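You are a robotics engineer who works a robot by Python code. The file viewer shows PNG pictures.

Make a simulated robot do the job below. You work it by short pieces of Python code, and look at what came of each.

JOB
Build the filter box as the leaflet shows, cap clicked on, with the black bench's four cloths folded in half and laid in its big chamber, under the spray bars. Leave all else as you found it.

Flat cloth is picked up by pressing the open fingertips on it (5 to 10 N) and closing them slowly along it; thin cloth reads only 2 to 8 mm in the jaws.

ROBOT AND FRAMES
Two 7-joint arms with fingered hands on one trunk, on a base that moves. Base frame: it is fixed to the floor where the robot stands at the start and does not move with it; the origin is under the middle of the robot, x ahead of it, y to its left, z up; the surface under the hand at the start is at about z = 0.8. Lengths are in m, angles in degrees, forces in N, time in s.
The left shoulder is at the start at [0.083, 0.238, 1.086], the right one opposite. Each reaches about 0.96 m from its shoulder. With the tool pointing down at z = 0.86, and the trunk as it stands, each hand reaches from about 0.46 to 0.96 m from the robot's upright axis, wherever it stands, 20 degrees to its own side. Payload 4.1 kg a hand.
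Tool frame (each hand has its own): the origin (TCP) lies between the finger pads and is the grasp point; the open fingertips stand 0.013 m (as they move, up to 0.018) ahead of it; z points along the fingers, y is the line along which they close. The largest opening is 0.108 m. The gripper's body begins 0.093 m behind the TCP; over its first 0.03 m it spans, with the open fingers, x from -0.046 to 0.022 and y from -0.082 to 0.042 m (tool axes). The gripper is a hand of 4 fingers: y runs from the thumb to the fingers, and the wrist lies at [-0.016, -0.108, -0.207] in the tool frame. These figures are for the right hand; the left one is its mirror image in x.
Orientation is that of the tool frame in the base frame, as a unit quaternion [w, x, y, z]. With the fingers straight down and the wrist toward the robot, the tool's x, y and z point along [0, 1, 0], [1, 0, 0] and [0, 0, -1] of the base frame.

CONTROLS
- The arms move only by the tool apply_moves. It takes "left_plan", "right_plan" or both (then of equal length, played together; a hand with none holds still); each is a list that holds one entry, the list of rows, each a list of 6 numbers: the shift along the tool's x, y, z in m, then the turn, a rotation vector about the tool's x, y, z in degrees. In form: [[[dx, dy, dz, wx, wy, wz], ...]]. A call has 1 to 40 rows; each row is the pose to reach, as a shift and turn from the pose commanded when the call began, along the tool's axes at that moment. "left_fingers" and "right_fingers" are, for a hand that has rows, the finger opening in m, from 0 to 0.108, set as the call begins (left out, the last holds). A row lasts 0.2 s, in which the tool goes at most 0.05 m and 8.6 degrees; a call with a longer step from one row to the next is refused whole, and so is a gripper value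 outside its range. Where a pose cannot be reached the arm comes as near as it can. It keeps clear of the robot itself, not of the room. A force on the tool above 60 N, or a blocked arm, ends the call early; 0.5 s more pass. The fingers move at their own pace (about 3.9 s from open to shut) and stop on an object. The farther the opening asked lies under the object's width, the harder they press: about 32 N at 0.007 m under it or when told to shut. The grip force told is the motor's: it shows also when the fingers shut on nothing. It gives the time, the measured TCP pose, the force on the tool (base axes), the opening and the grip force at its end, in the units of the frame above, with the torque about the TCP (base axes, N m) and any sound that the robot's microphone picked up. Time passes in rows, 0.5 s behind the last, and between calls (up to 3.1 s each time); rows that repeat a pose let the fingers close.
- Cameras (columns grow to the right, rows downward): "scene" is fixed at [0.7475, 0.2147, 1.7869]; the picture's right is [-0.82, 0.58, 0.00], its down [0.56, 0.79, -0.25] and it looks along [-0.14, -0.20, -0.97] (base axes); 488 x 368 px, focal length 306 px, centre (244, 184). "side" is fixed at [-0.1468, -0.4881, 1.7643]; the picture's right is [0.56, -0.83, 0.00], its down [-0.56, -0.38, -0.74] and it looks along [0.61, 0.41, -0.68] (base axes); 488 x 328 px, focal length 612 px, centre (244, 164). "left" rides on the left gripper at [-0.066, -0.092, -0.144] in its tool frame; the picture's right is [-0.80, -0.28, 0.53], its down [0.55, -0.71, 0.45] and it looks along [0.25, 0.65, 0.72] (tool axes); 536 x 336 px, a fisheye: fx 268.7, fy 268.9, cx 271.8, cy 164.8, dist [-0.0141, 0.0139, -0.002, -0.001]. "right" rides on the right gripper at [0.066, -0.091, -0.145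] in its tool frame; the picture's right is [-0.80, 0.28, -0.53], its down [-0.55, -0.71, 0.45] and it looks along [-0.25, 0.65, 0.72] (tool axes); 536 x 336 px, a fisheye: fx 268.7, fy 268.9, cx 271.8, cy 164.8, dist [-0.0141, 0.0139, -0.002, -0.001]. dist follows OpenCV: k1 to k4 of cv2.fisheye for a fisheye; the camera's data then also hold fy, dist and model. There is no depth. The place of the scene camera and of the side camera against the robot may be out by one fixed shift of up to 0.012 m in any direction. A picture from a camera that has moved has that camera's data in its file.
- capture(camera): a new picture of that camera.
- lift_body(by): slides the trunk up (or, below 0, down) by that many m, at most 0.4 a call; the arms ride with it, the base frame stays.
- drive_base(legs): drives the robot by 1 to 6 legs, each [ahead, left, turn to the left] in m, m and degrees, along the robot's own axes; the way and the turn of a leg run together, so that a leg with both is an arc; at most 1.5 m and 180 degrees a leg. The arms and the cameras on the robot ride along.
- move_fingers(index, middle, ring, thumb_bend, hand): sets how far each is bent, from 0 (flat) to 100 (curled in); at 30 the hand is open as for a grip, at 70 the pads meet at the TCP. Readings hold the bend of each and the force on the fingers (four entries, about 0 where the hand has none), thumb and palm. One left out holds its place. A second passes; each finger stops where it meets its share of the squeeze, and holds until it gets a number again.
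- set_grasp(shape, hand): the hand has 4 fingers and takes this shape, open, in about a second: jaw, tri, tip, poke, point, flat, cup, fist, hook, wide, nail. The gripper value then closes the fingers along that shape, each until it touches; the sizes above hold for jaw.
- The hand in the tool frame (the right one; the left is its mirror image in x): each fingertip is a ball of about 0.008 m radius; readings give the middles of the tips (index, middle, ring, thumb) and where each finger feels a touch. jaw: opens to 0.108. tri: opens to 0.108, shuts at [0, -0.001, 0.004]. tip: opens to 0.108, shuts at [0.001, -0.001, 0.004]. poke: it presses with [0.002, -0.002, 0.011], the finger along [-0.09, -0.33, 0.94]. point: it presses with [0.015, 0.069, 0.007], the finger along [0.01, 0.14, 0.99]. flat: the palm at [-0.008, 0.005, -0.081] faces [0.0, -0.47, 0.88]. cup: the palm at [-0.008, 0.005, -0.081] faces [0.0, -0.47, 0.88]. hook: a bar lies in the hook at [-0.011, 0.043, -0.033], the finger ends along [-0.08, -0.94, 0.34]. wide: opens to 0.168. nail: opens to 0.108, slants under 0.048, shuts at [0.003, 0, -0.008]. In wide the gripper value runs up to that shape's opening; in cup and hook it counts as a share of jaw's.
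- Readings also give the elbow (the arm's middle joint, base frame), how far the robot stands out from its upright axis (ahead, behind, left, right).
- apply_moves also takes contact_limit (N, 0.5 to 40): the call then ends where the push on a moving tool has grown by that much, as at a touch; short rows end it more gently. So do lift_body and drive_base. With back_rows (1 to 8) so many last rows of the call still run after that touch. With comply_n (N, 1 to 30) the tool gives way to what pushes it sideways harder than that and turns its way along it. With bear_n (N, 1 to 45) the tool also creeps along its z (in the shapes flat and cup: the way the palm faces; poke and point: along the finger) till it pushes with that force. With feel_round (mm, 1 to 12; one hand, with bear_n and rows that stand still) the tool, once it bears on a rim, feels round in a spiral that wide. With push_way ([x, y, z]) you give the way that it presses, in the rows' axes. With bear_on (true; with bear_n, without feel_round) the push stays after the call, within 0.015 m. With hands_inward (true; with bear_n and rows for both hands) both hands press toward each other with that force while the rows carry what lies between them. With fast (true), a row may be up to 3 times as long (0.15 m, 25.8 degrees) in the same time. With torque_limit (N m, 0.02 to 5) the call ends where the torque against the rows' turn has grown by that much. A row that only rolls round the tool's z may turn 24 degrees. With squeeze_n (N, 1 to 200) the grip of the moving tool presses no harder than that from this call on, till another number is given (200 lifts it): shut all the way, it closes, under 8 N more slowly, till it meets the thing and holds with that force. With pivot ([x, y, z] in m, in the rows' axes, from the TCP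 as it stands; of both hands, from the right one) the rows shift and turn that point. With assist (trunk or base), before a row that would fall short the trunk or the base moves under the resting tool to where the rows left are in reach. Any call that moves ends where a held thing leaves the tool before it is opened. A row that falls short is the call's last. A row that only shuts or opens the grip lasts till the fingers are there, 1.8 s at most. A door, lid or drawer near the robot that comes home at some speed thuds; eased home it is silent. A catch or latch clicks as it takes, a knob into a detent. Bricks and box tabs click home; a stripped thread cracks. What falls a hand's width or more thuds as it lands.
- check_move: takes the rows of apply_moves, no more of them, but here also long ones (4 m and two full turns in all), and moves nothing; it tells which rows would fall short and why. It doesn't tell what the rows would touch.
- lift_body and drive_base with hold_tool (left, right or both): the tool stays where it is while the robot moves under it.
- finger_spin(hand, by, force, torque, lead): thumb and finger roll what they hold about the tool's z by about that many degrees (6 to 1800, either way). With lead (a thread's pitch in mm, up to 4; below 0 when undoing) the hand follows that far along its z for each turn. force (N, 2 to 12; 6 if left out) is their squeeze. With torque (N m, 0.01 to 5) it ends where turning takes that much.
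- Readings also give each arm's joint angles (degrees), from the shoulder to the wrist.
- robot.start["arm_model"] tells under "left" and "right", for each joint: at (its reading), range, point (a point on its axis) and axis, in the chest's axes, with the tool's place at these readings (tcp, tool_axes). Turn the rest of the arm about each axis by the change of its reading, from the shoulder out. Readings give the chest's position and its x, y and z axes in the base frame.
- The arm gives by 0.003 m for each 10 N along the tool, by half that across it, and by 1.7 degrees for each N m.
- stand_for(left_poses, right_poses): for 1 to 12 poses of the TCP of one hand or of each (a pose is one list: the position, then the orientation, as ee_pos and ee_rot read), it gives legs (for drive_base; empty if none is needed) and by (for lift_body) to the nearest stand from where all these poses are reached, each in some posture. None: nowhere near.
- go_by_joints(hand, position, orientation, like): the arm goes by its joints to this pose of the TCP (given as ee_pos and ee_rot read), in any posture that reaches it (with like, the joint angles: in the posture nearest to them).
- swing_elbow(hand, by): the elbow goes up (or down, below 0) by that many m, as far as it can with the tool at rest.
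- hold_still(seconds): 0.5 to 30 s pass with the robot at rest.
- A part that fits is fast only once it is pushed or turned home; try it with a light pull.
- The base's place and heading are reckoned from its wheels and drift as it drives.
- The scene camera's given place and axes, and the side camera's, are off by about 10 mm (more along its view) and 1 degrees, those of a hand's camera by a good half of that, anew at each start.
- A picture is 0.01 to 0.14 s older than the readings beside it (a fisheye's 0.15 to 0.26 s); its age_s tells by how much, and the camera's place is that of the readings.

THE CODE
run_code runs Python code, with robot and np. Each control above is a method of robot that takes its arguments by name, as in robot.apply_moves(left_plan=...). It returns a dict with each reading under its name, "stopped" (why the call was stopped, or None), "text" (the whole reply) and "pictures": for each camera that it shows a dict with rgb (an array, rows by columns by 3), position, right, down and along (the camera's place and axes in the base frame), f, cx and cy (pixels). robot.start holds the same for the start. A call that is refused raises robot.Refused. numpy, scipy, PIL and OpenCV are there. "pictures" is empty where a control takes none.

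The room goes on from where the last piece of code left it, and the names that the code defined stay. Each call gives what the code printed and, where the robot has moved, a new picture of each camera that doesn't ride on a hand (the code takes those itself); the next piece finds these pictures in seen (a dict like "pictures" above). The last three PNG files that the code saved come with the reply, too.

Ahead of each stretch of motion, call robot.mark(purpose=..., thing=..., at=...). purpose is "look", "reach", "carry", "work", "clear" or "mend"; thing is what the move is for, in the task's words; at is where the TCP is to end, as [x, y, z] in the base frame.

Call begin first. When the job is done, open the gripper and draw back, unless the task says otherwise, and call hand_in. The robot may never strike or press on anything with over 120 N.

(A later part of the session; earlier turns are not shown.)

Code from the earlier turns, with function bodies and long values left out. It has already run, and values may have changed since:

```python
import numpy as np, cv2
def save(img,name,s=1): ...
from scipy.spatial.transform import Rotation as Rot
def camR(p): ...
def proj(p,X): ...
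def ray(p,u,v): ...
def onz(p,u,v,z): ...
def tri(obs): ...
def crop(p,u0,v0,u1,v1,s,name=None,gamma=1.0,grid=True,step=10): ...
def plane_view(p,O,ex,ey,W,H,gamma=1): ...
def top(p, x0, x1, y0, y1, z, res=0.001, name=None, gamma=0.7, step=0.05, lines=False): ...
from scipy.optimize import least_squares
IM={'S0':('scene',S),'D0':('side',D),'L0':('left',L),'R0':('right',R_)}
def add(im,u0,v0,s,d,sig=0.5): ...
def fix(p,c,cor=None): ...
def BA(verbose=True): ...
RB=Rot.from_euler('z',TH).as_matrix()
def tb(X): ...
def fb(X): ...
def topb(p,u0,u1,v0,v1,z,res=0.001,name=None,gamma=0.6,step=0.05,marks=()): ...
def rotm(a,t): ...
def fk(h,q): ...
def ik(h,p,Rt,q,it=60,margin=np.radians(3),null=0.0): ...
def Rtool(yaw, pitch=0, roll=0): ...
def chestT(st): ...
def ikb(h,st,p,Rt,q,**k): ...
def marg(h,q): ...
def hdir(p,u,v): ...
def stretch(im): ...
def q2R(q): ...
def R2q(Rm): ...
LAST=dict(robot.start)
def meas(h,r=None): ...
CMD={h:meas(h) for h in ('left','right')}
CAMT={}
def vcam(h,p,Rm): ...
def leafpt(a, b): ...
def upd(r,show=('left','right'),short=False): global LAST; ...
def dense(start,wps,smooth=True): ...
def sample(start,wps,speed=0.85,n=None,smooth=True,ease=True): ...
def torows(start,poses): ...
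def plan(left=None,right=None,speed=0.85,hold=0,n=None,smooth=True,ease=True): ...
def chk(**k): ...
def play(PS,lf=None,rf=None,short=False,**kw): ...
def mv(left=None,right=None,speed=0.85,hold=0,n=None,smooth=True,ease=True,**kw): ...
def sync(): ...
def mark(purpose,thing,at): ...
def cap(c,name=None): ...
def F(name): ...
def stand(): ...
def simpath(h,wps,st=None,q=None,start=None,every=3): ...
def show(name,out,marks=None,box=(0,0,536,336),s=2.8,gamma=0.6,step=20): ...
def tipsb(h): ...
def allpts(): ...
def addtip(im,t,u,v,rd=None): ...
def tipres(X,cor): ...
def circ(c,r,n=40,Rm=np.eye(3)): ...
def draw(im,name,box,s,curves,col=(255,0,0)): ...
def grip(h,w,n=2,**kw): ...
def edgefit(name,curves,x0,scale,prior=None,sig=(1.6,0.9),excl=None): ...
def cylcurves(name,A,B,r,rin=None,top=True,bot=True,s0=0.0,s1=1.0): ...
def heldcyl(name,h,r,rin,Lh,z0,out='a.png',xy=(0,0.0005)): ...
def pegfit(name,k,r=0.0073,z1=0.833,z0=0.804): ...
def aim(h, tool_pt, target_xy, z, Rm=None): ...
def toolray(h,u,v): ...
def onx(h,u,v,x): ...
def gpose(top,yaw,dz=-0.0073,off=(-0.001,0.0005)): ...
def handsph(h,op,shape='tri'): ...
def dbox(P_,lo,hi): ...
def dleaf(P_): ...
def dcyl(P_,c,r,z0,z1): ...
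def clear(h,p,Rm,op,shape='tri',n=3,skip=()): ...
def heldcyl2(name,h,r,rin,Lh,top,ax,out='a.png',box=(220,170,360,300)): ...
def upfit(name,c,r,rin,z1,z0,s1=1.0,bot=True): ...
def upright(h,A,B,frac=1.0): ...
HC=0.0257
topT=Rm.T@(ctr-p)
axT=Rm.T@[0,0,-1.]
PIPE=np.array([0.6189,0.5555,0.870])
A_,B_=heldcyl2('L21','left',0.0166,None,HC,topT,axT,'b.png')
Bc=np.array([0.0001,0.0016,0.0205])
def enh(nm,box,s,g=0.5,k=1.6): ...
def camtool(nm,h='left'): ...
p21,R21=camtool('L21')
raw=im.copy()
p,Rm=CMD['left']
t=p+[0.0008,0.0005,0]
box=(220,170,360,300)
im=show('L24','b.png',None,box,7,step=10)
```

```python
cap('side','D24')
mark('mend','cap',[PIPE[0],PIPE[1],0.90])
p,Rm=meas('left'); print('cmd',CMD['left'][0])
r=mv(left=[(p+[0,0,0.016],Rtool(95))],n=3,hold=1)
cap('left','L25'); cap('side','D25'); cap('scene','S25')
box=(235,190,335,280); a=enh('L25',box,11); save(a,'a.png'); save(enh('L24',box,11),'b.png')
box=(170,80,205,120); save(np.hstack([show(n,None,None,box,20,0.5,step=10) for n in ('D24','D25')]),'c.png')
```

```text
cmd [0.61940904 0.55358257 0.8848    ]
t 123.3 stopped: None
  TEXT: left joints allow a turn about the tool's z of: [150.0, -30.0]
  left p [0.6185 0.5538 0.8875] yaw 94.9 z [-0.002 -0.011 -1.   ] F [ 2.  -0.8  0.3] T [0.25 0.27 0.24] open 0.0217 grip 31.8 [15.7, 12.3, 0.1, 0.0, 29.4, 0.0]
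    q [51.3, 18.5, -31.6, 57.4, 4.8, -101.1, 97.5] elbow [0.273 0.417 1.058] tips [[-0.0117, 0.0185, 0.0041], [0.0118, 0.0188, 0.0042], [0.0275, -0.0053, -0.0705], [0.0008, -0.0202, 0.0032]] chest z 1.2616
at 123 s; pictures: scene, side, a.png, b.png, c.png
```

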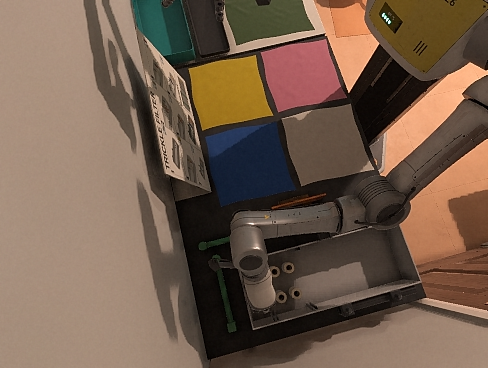

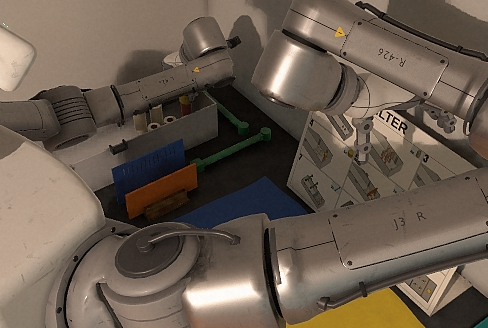

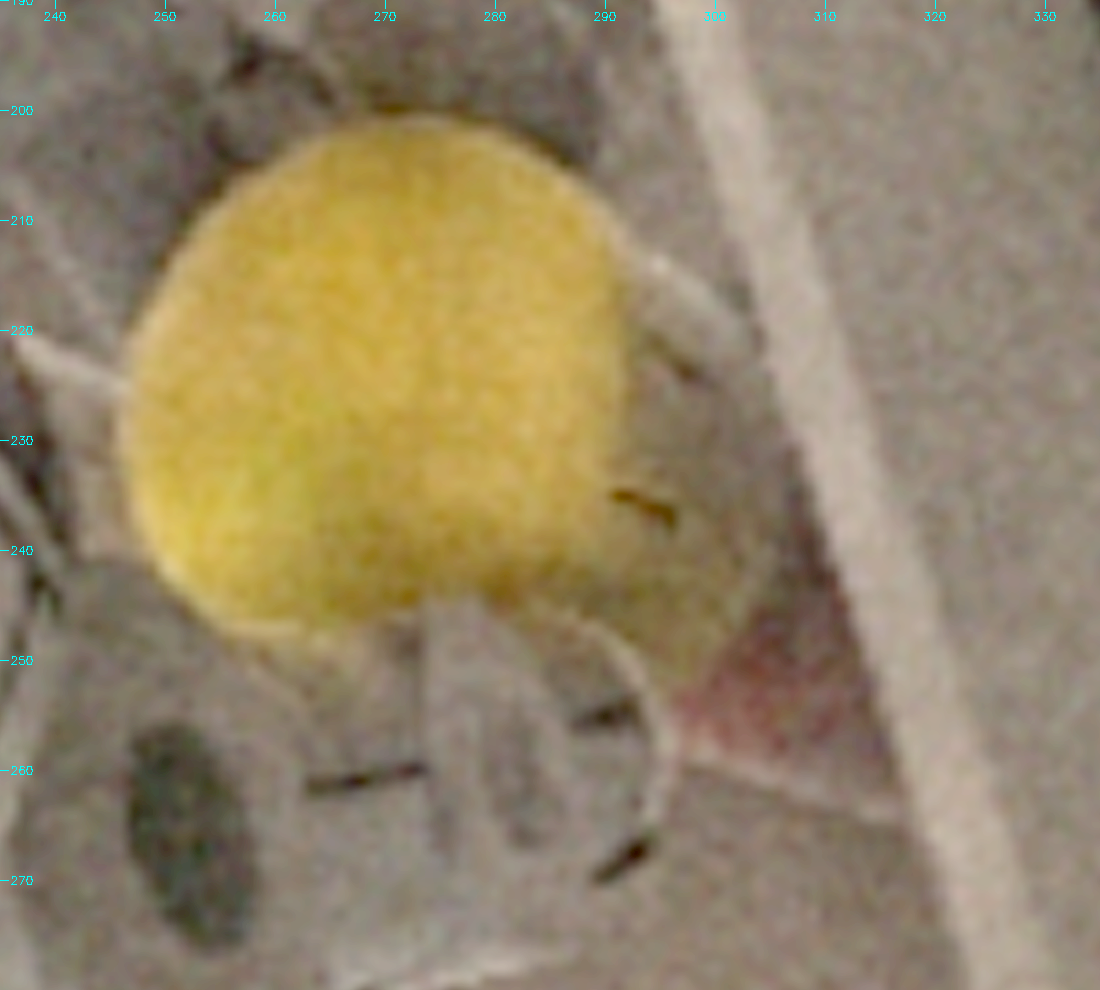

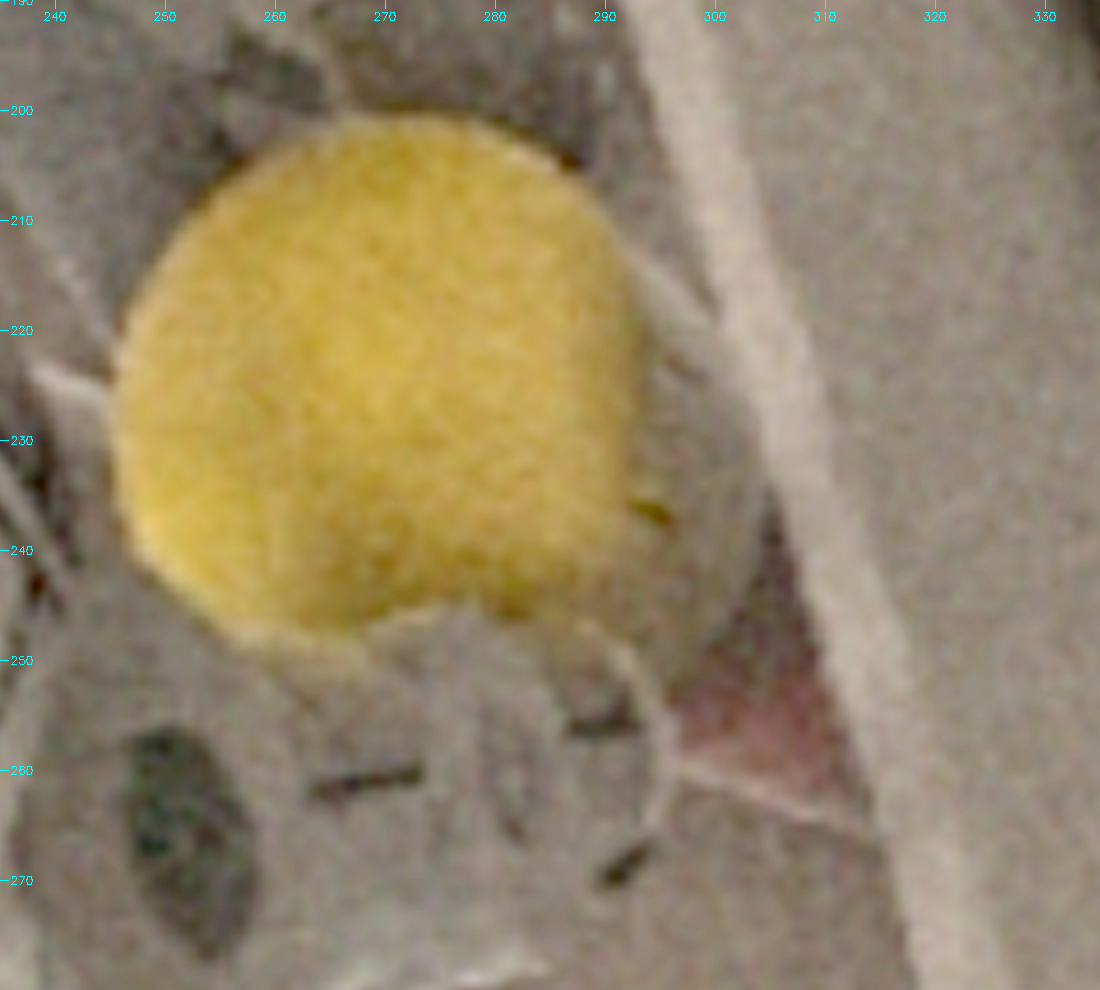

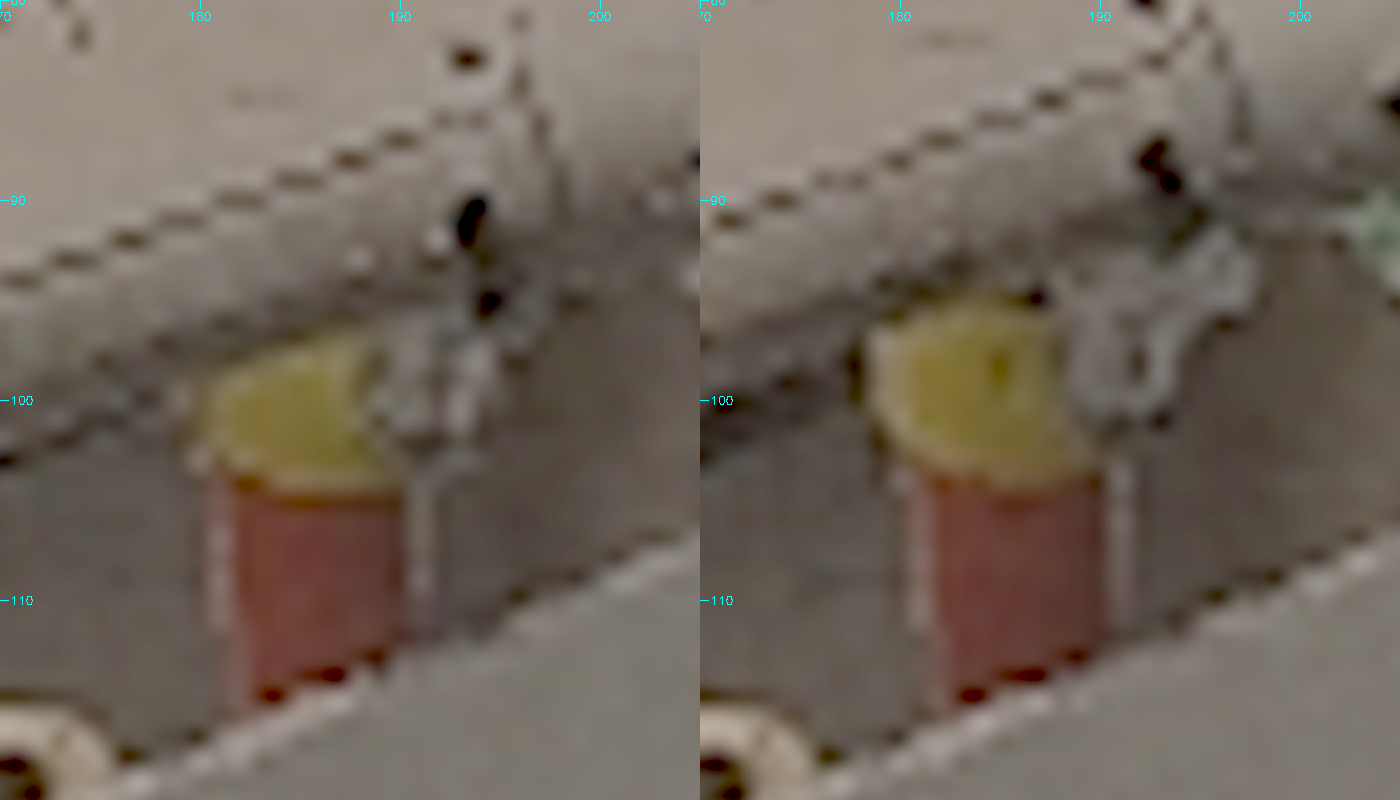

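```python
p,Rm=meas('left')
r=mv(left=[(p+[0,0,0.022],Rtool(95))],n=3,hold=1)
cap('left','L26'); cap('side','D26'); cap('scene','S26')
box=(235,190,335,280); a=enh('L26',box,11); save(a,'b.png')
A_,B_=heldcyl2('L26','left',0.0165,None,HC,np.array([-0.001,0.0005,-0.006]),np.array([0.1,0.06,0.993]),'a.png',(230,185,340,285))
box=(170,80,205,120); im=show('D26',None,None,box,22,0.5,step=10); raw=im.copy(); p,Rm=meas('left')
draw(im,'D26',box,22,cylcurves('D26',PIPE,PIPE*[1,1,0]+[0,0,0.8045],0.0128,None)); draw(im,'D26',box,22,cylcurves('D26',p+Rm@A_,p+Rm@B_,0.0166,None),(0,255,0))
save(np.hstack([raw,im]),'c.png')
```

```text
t 124.6 stopped: None
  TEXT: left joints allow a turn about the tool's z of: [150.0, -30.0]
  left p [0.6178 0.5542 0.9093] yaw 95.4 z [-0.001 -0.004 -1.   ] F [ 0.1  1.  -1.2] T [ 0.02 -0.15 -0.06] open 0.0213 grip 31.5 [15.7, 12.0, 0.1, 0.1, 29.2, 0.0]
    q [51.9, 18.9, -30.7, 59.6, 4.3, -104.0, 96.9] elbow [0.274 0.42  1.063] tips [[-0.0117, 0.0185, 0.0041], [0.0118, 0.0188, 0.0042], [0.0275, -0.0053, -0.0705], [0.0008, -0.0202, 0.0032]] chest z 1.2616
top [-0.0014 -0.0008 -0.0058] bottom [0.0003 0.003  0.0195] world axis [-0.081  0.137 -0.987] score 20.6
at 125 s; pictures: scene, side, b.png, a.png, c.png
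```

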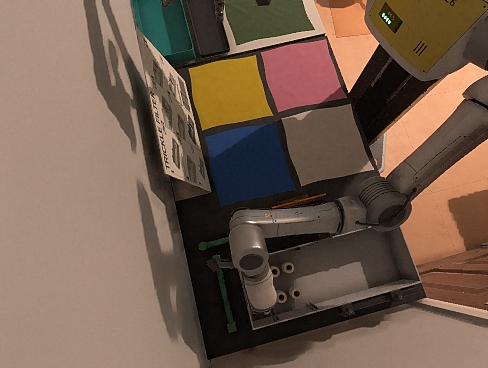

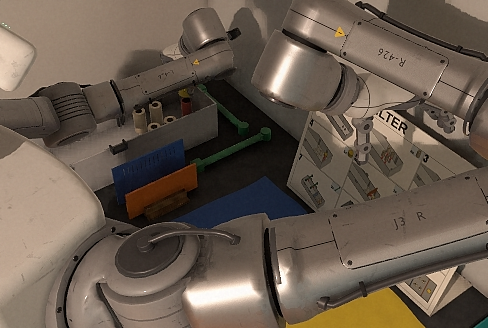

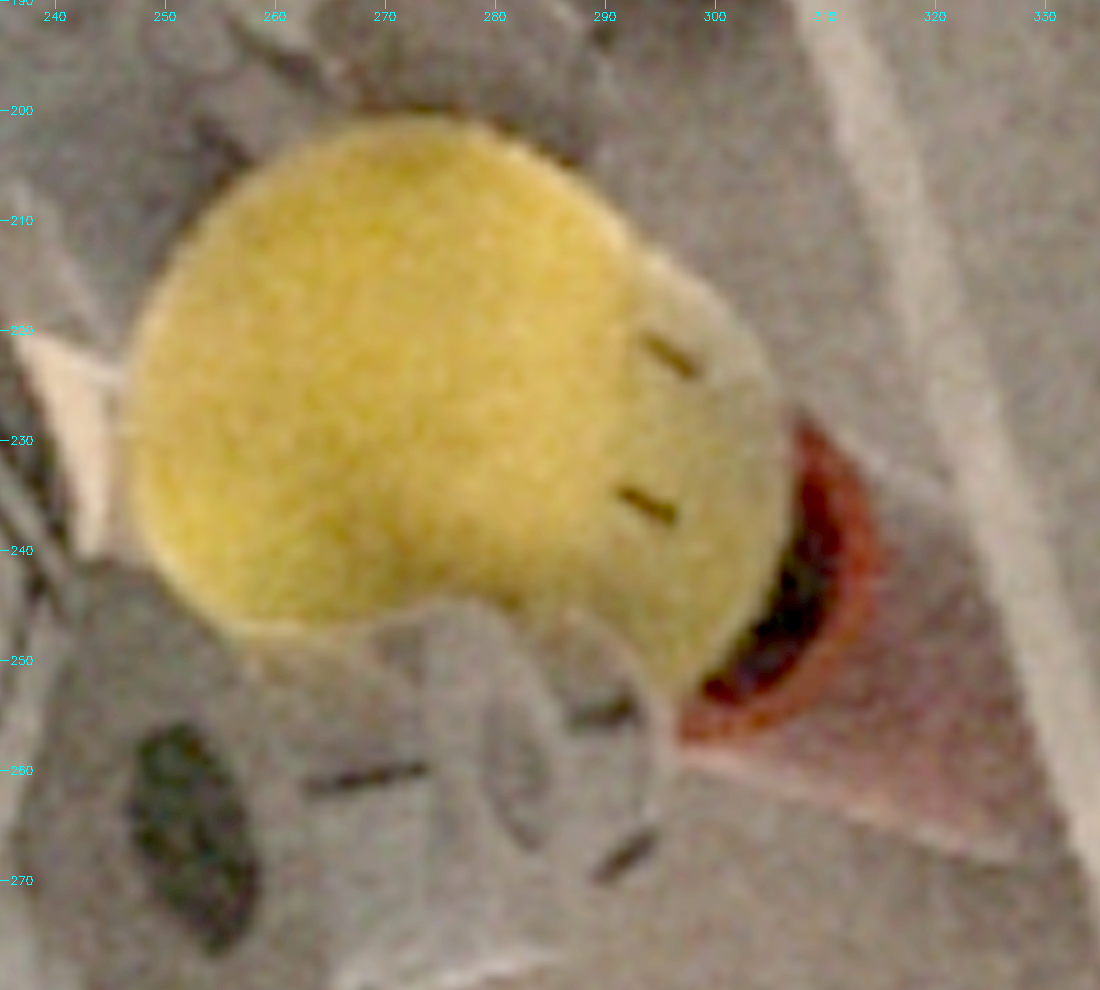

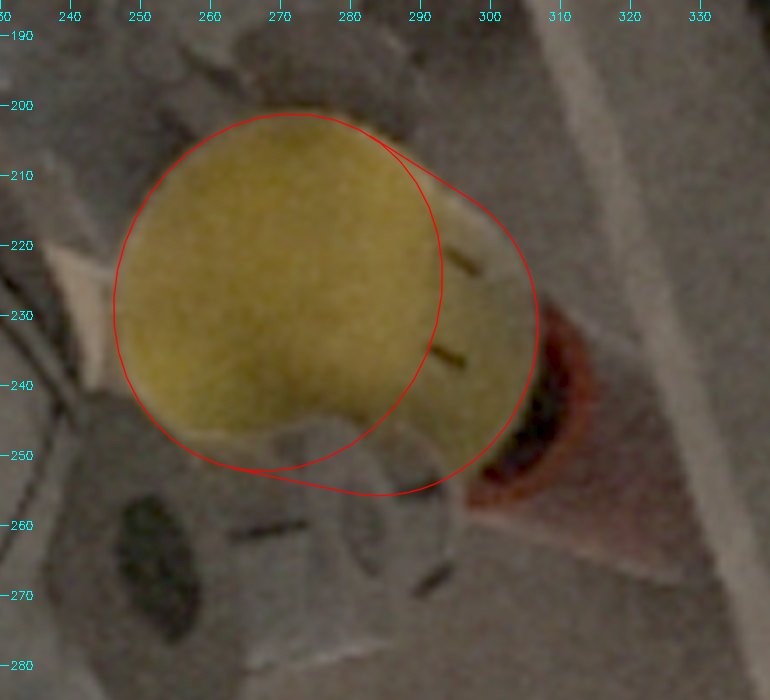

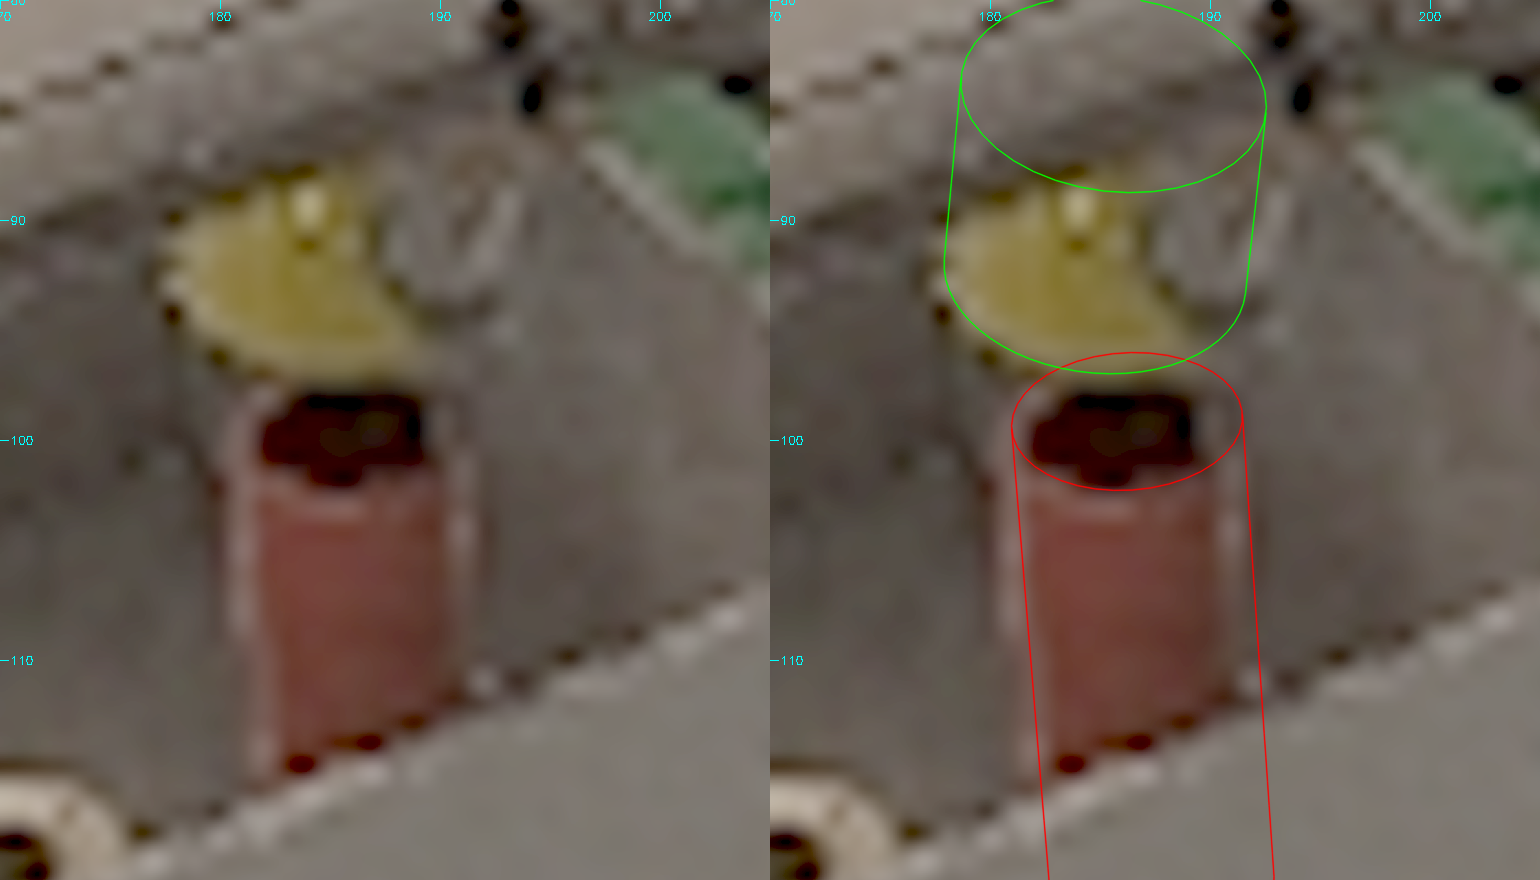

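```python
def px(box,s,pts): return np.array(pts,float)/s+np.array(box[:2])
d21=dict(top=px((240,195),12,[(75,440),(90,310),(150,200),(240,115),(330,70),(400,65),(480,90),(85,520)]),sil=px((240,195),12,[(570,150),(650,205),(720,255)]),bot=px((240,195),12,[(770,310),(805,400),(805,480),(785,570),(745,640),(690,700)]),sl=px((240,195),12,[(610,284),(682,330),(594,449),(664,483)]))
d26=dict(top=px((235,190),11,[(122,440),(135,340),(185,225),(270,150),(350,118),(420,112),(500,130),(570,175),(140,530),(190,600)]),sil=px((235,190),11,[(630,240),(680,270)]),bot=px((235,190),11,[(720,300),(765,365),(792,450),(790,520),(765,600),(725,665),(690,695)]),sl=px((235,190),11,[(646,336),(696,376),(620,488),(676,519)]))
CT=fix(vcam('left',np.zeros(3),np.eye(3)),'left')
def pdist(uv,cv):
    a=cv[:-1];b=cv[1:];ab=b-a; t=np.clip(((uv[:,None]-a)*ab).sum(-1)/(ab*ab).sum(-1),0,1); d=uv[:,None]-(a+t[...,None]*ab); n=np.linalg.norm(d,axis=-1); i=n.argmin(1); k=np.arange(len(uv))
    return n[k,i]*np.sign(ab[i,0]*d[k,i,1]-ab[i,1]*d[k,i,0])
def capres(d,B,rv,r,h,s0,s1,f1,f2):
    Rm=Rot.from_rotvec(rv).as_matrix(); A=B-Rm@[0,0,h]; o=tb(CT['position']); a=Rm[:,2]; w=o-A; w=w-a*(w@a); dd=np.linalg.norm(w); e1=w/dd; e2=np.cross(a,e1); ph=np.arccos(r/dd)
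    sil=[proj(CT,fb(np.array([A-0.01*a,B+0.01*a])+r*(np.cos(ph)*e1+sg*np.sin(ph)*e2))) for sg in (1,-1)]; sil=min(sil,key=lambda s:s[:,1].mean())
    sl=np.array([A+Rm@[r*np.cos(f),r*np.sin(f),s] for f in (f1,f2) for s in (s0,s1)])
    return np.r_[pdist(d['top'],proj(CT,fb(circ(A,r,80,Rm)))),pdist(d['bot'],proj(CT,fb(circ(B,r,80,Rm)))),pdist(d['sil'],sil),(proj(CT,fb(sl))-d['sl']).ravel()]/0.35
def res(x):
    sh=x[12:]; c1=x[0:3]-Rot.from_rotvec(x[3:6]).as_matrix()@[0,0,0.016]; c2=x[6:9]-Rot.from_rotvec(x[9:12]).as_matrix()@[0,0,0.016]
    return np.r_[capres(d21,x[0:3],x[3:6],*sh),capres(d26,x[6:9],x[9:12],*sh),(x[2]-0.0198)/0.0001,(c2[2]-c1[2])/0.0003,x[3:5]/0.03,x[5]/0.01,(sh[1]-0.0257)/0.0007]
x0=np.r_[0,0.001,0.0198,0,0,0,0,0.002,0.0198,0,0,0,0.0165,0.0257,0.008,0.016,np.radians(-165),np.radians(-130)]
s=least_squares(res,x0,x_scale=np.r_[[0.001]*3,[0.05]*3,[0.001]*3,[0.05]*3,[0.001]*4,0.05,0.05]); x=s.x
print('rms',np.sqrt(np.mean(s.fun**2))); print('L21 bottom',x[:3].round(4),'tilt',np.degrees(x[3:6]).round(1)); print('L26 bottom',x[6:9].round(4),'tilt',np.degrees(x[9:12]).round(1)); print(x[12:16].round(4),np.degrees(x[16:]))
sd=np.sqrt(np.diag(np.linalg.inv(s.jac.T@s.jac))); print(sd[6:9].round(4),np.degrees(sd[9:12]).round(1))
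Bc=x[6:9].copy(); ac=Rot.from_rotvec(x[9:12]).as_matrix()[:,2]
def ringfit(nm,c,r,rin,z,excl=None):
    cv=lambda x:[circ([x[0],x[1],z],rin)]+cylcurves(nm,np.array([x[0],x[1],z]),np.array([x[0],x[1],z-0.02]),r,None,bot=False)
    x,sc=edgefit(nm,cv,c[:2],[0.001,0.001],excl=excl); return x
ex_=np.zeros((336,536),np.uint8); cv2.fillPoly(ex_,[np.array([(240,195),(300,195),(309,228),(308,241),(303,251),(297,256),(297,280),(240,280)])],1)
for nm,e in (('L19',None),('L21',ex_),('L26',ex_)): print(nm,ringfit(nm,PIPE,0.013,0.01,0.869,e).round(4),camtool(nm)[0].round(4))
```

```text
rms 0.8457901490832301
L21 bottom [-0.0007  0.0013  0.0198] tilt [0.7 0.3 0. ]
L26 bottom [0.0001 0.0015 0.0194] tilt [-1.   4.9  3.5]
[0.0165 0.026  0.0028 0.0104] [-166.42277216 -135.86582633]
[0.0002 0.0003 0.0003] [1.2 0.7 0.9]
L19 [0.6176 0.5569] [0.6186 0.5552 0.9196]
L21 [0.6233 0.5535] [0.6185 0.5543 0.9072]
L26 [0.6217 0.554 ] [0.6175 0.5535 0.9094]
at 125 s; pictures: none, as the robot has not moved
```

```python
def rimfit(nm,inner,outer,z):
    p=F(nm)
    f=lambda x:np.r_[pdist(inner,proj(p,fb(circ([x[0],x[1],z],0.0098,80)))),pdist(outer,proj(p,fb(circ([x[0],x[1],z],0.0130,80))))]
    s=least_squares(f,PIPE[:2],x_scale=0.001); pt,Rt=camtool(nm); return s.x.round(4),np.round(np.sqrt(np.mean(s.fun**2)),2),pt.round(4)
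for z in (0.869,):
    print('L26',rimfit('L26',px((235,190),11,[(825,490),(843,540),(838,590),(812,640),(775,680),(730,700)]),px((235,190),11,[(850,460),(878,530),(875,600),(845,660),(800,710),(740,742),(690,748)]),z))
    print('L21',rimfit('L21',px((240,195),12,[(835,500),(845,550),(832,610),(795,665),(745,700)]),px((240,195),12,[(850,440),(880,520),(872,600),(830,675),(770,730),(700,750)]),z))
    print('L19',rimfit('L19',px((280,220),12,[(168,320),(215,205),(320,170),(415,225),(440,300),(400,405),(300,462),(200,420)]),px((280,220),12,[(132,320),(190,175),(330,128),(445,200),(482,300),(430,435),(300,503),(165,445)]),z))
print(meas('left')[0])
```

```text
L26 (array([0.6179, 0.5548]), np.float64(0.25), array([0.6175, 0.5535, 0.9094]))
L21 (array([0.6186, 0.5553]), np.float64(0.49), array([0.6185, 0.5543, 0.9072]))
L19 (array([0.6182, 0.5557]), np.float64(0.44), array([0.6186, 0.5552, 0.9196]))
[0.61780414 0.55415204 0.9093    ]
at 125 s; pictures: none, as the robot has not moved
```

```python
p,Rn=meas('left'); off=p-CMD['left'][0]; Rcmd=CMD['left'][1]; print(off)
a_now=Rn@ac
def rot_to(a,b):
    w=np.cross(a,b); s=np.linalg.norm(w); return Rot.from_rotvec(w/(s+1e-12)*np.arctan2(s,a@b)).as_matrix()
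PP=np.array([0.6185,0.5559,0.869])
def cappose(e,dz,t):
    Q=rot_to(a_now,np.array([-np.sin(np.radians(t)),0,-np.cos(np.radians(t))]))
    return PP+[e*0.001,0,dz*0.001]-Q@Rn@Bc-off*[0.5,0.5,1],Q@Rcmd
seq=[(2,13,8),(2,7,10),(2,3,10),(2,0.5,10),(0.5,0.2,10),(-1,0,10),(-2,-0.2,10),(-2,-1.2,7.5),(-1.8,-2.3,5),(-1.4,-3.3,2.5),(-1,-4.3,0),(-0.4,-5.5,0),(0,-7,0)]
PS=[cappose(*s) for s in seq]
print([clear('left',*q,0.022,n=1)[0] for q in PS[3::3]])
mark('mend','cap',[PP[0],PP[1],0.88])
r=play({'left':PS},contact_limit=8)
p,Rm=meas('left'); print('mouth',p+Rm@Bc-PP,'axis',Rm@ac)
cap('left','L27'); cap('side','D27'); save(enh('L27',(235,190,335,280),11),'a.png'); show('D27','c.png',None,(170,80,205,120),20,0.5,step=10);
```

```text
[-0.00067981  0.00038453 -0.0002    ]
[(0.0035, 'boxF', 'index'), (0.0075, 'boxF', 'index'), (0.0108, 'boxF', 'index'), (0.0108, 'boxF', 'index')]
t 127.9 stopped: None
  TEXT: left joints allow a turn about the tool's z of: [160.0, -40.0]
  left p [0.6167 0.5545 0.8818] yaw 95.2 z [ 0.088 -0.008 -0.996] F [-0.1  0.7 -1.9] T [ 0.06 -0.18  0.25] open 0.0217 grip 32.5 [15.5, 12.0, 0.0, 0.0, 29.7, 0.1]
    q [47.5, 19.0, -29.7, 62.8, 2.1, -99.2, 100.1] elbow [0.255 0.421 1.04 ] tips [[-0.0117, 0.0185, 0.0041], [0.0115, 0.0178, 0.004], [0.0275, -0.0053, -0.0705], [0.0008, -0.0202, 0.0032]] chest z 1.2616
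mouth [-2.92062429e-04 -9.37088870e-05 -6.56929637e-03] axis [ 0.00158254  0.00286152 -0.99999465]
at 128 s; pictures: scene, side, a.png, c.png
```

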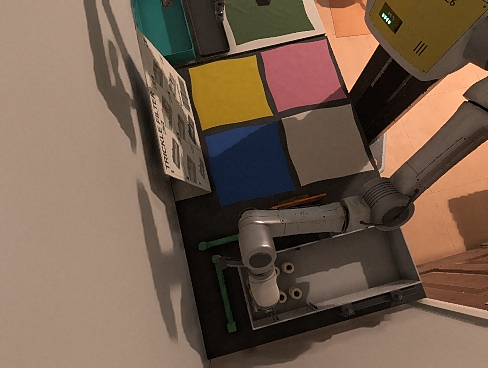

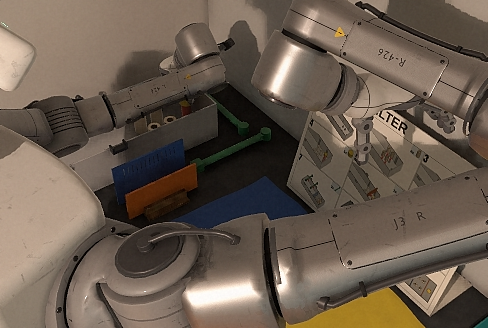

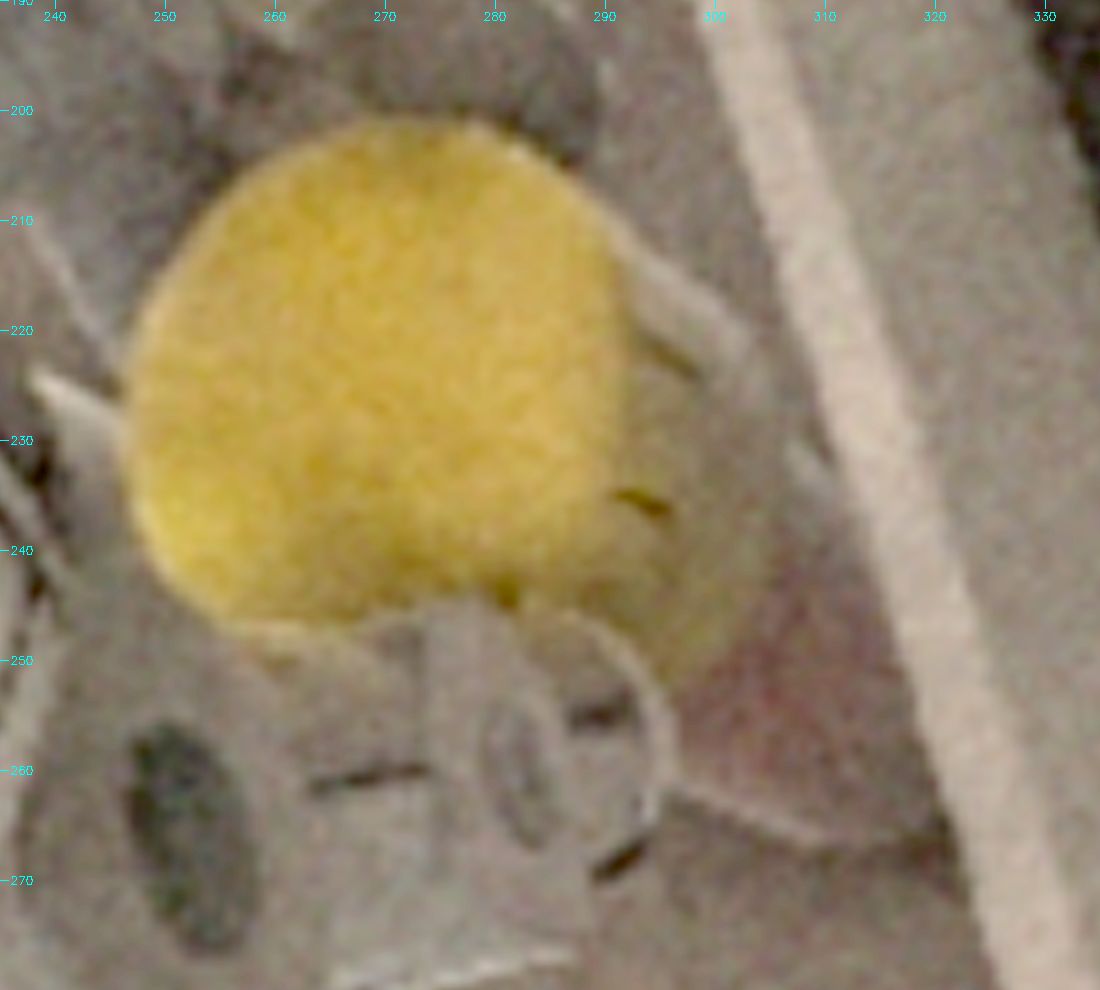

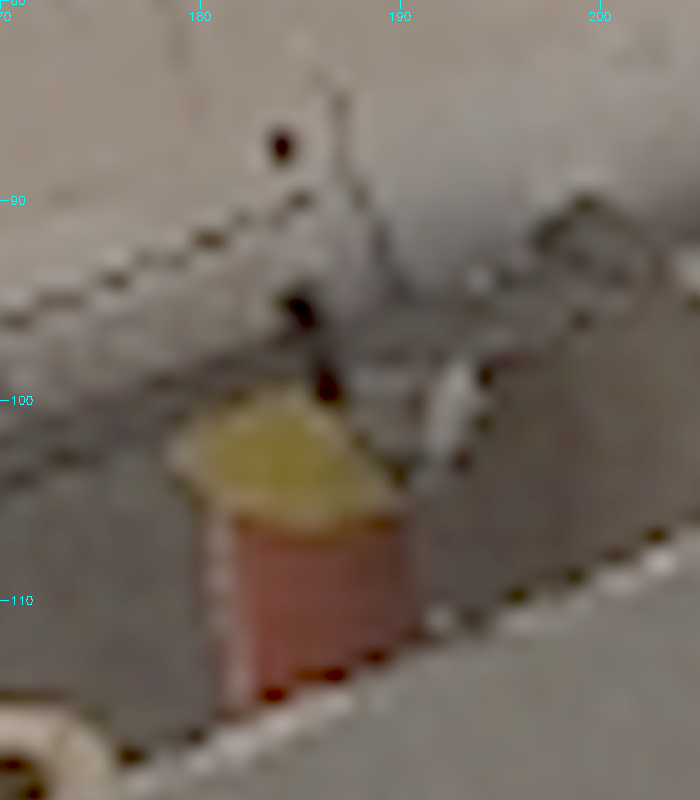

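```python
mark('work','cap',[PP[0],PP[1],0.872])
c,Rc=CMD['left']
r=mv(left=[(c-[0,0,0.03],Rc)],n=15,ease=False,contact_limit=24)
p,Rm=meas('left'); print('mouth',p+Rm@Bc-PP,'axis',Rm@ac)
cap('left','L28'); cap('side','D28'); save(enh('L28',(235,190,335,280),11),'a.png'); show('D28','c.png',None,(170,80,205,120),20,0.5,step=10);
```

```text
t 130.6 stopped: stopped in row 11 (left hand): the force on the tool changed by as much as was asked; the commanded pose now lies on the row's line, as far along as the tool got
  TEXT: left joints allow a turn about the tool's z of: [160.0, -40.0] | heard: snap | stopped in row 11 (left hand): the force on the tool changed by as much as was asked; the commanded pose now lies on the row's line, as far along as the tool got
  left p [0.6177 0.5548 0.8762] yaw 95.2 z [ 0.095 -0.005 -0.995] F [-1.  -1.4  3.7] T [ 0.25 -0.1   0.19] open 0.022 grip 31.8 [16.5, 14.0, 0.0, 0.0, 31.3, 0.0]
    q [47.3, 18.6, -29.6, 61.7, 1.6, -97.8, 100.4] elbow [0.254 0.419 1.038] tips [[-0.0124, 0.0192, 0.0037], [0.0111, 0.0194, 0.0044], [0.0275, -0.0053, -0.0705], [0.0012, -0.02, 0.0029]] chest z 1.2614
mouth [ 0.00078517  0.00033254 -0.01215275] axis [ 0.00891858  0.00660542 -0.99993841]
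at 131 s; pictures: scene, side, a.png, c.png
```

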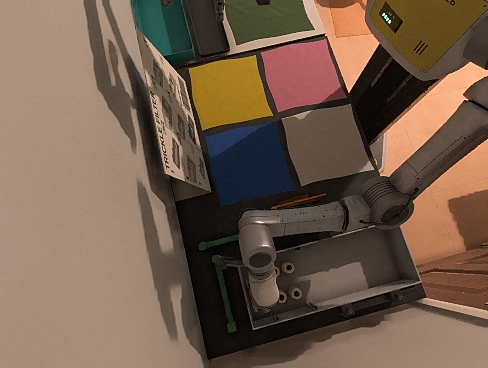

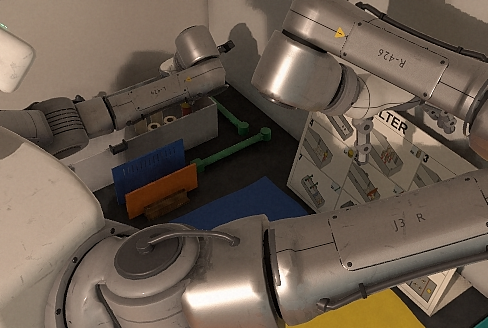

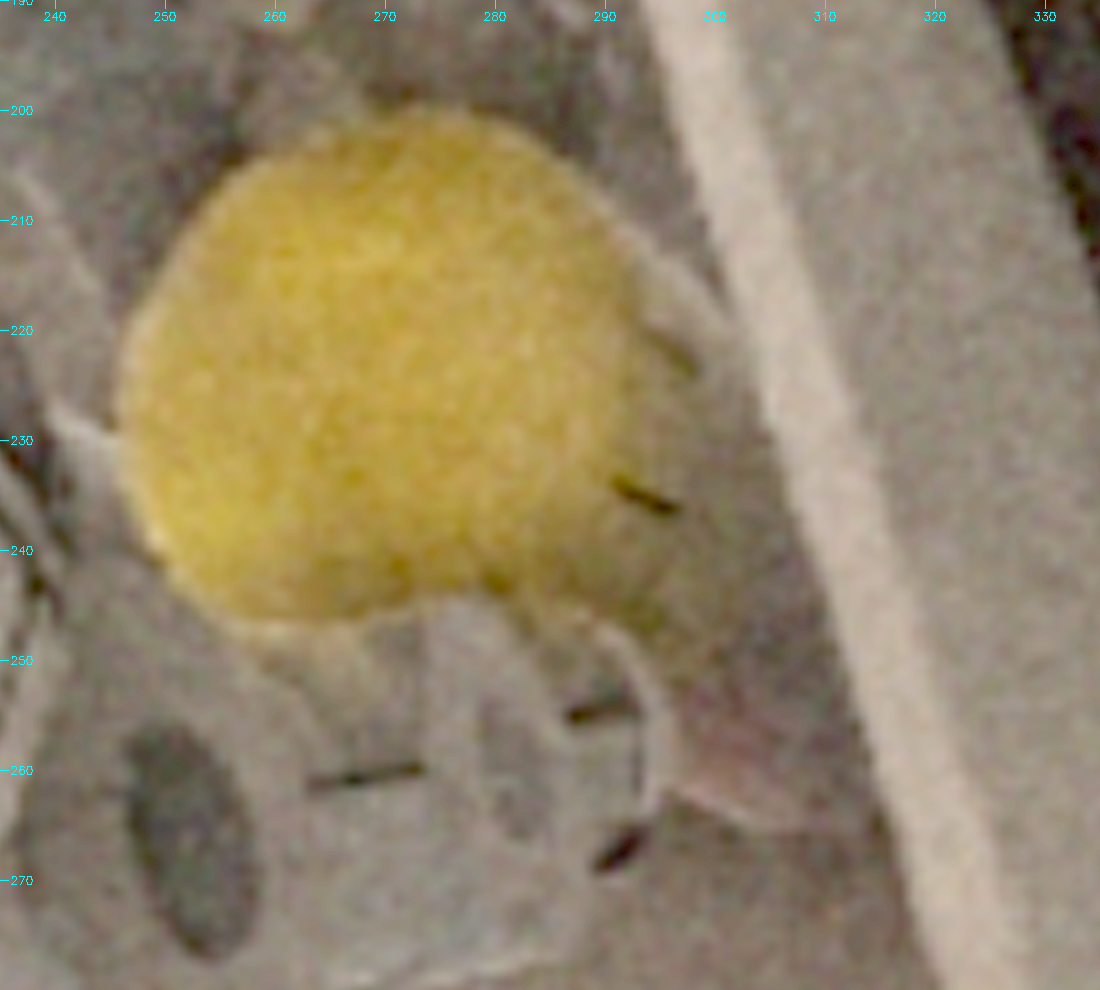

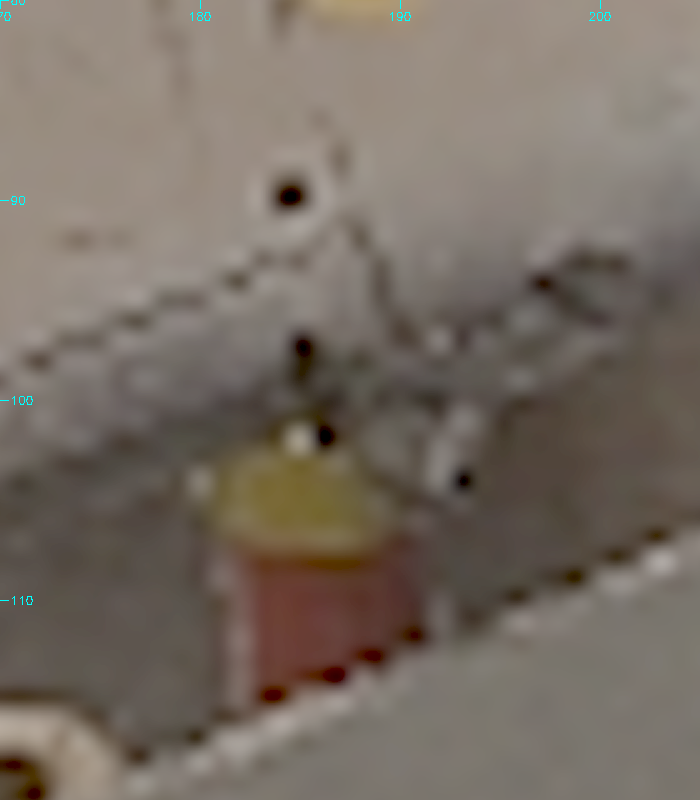

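```python
a=show('L8',None,None,(375,85,445,185),7,0.5,step=10); b=show('L11',None,None,(345,55,415,155),7,0.5,step=10); c_=show('L14',None,None,(275,110,345,210),7,0.5,step=10)
save(np.hstack([a,b,c_]),'a.png')
a=show('L8',None,None,(460,200,530,300),7,0.5,step=10); b=show('L11',None,None,(425,150,495,250),7,0.5,step=10); c_=show('L15',None,None,(330,190,400,290),7,0.5,step=10)
save(np.hstack([a,b,c_]),'b.png')
a=show('L11',None,None,(215,276,315,336),7,0.5,step=10); b=show('L16',None,None,(85,256,185,316),7,0.5,step=10); c_=show('L0',None,None,(215,110,315,230),7,0.5,step=10)
save(np.hstack([np.vstack([a,b]),c_]),'c.png')
```

```text
at 131 s; pictures: a.png, b.png, c.png
```

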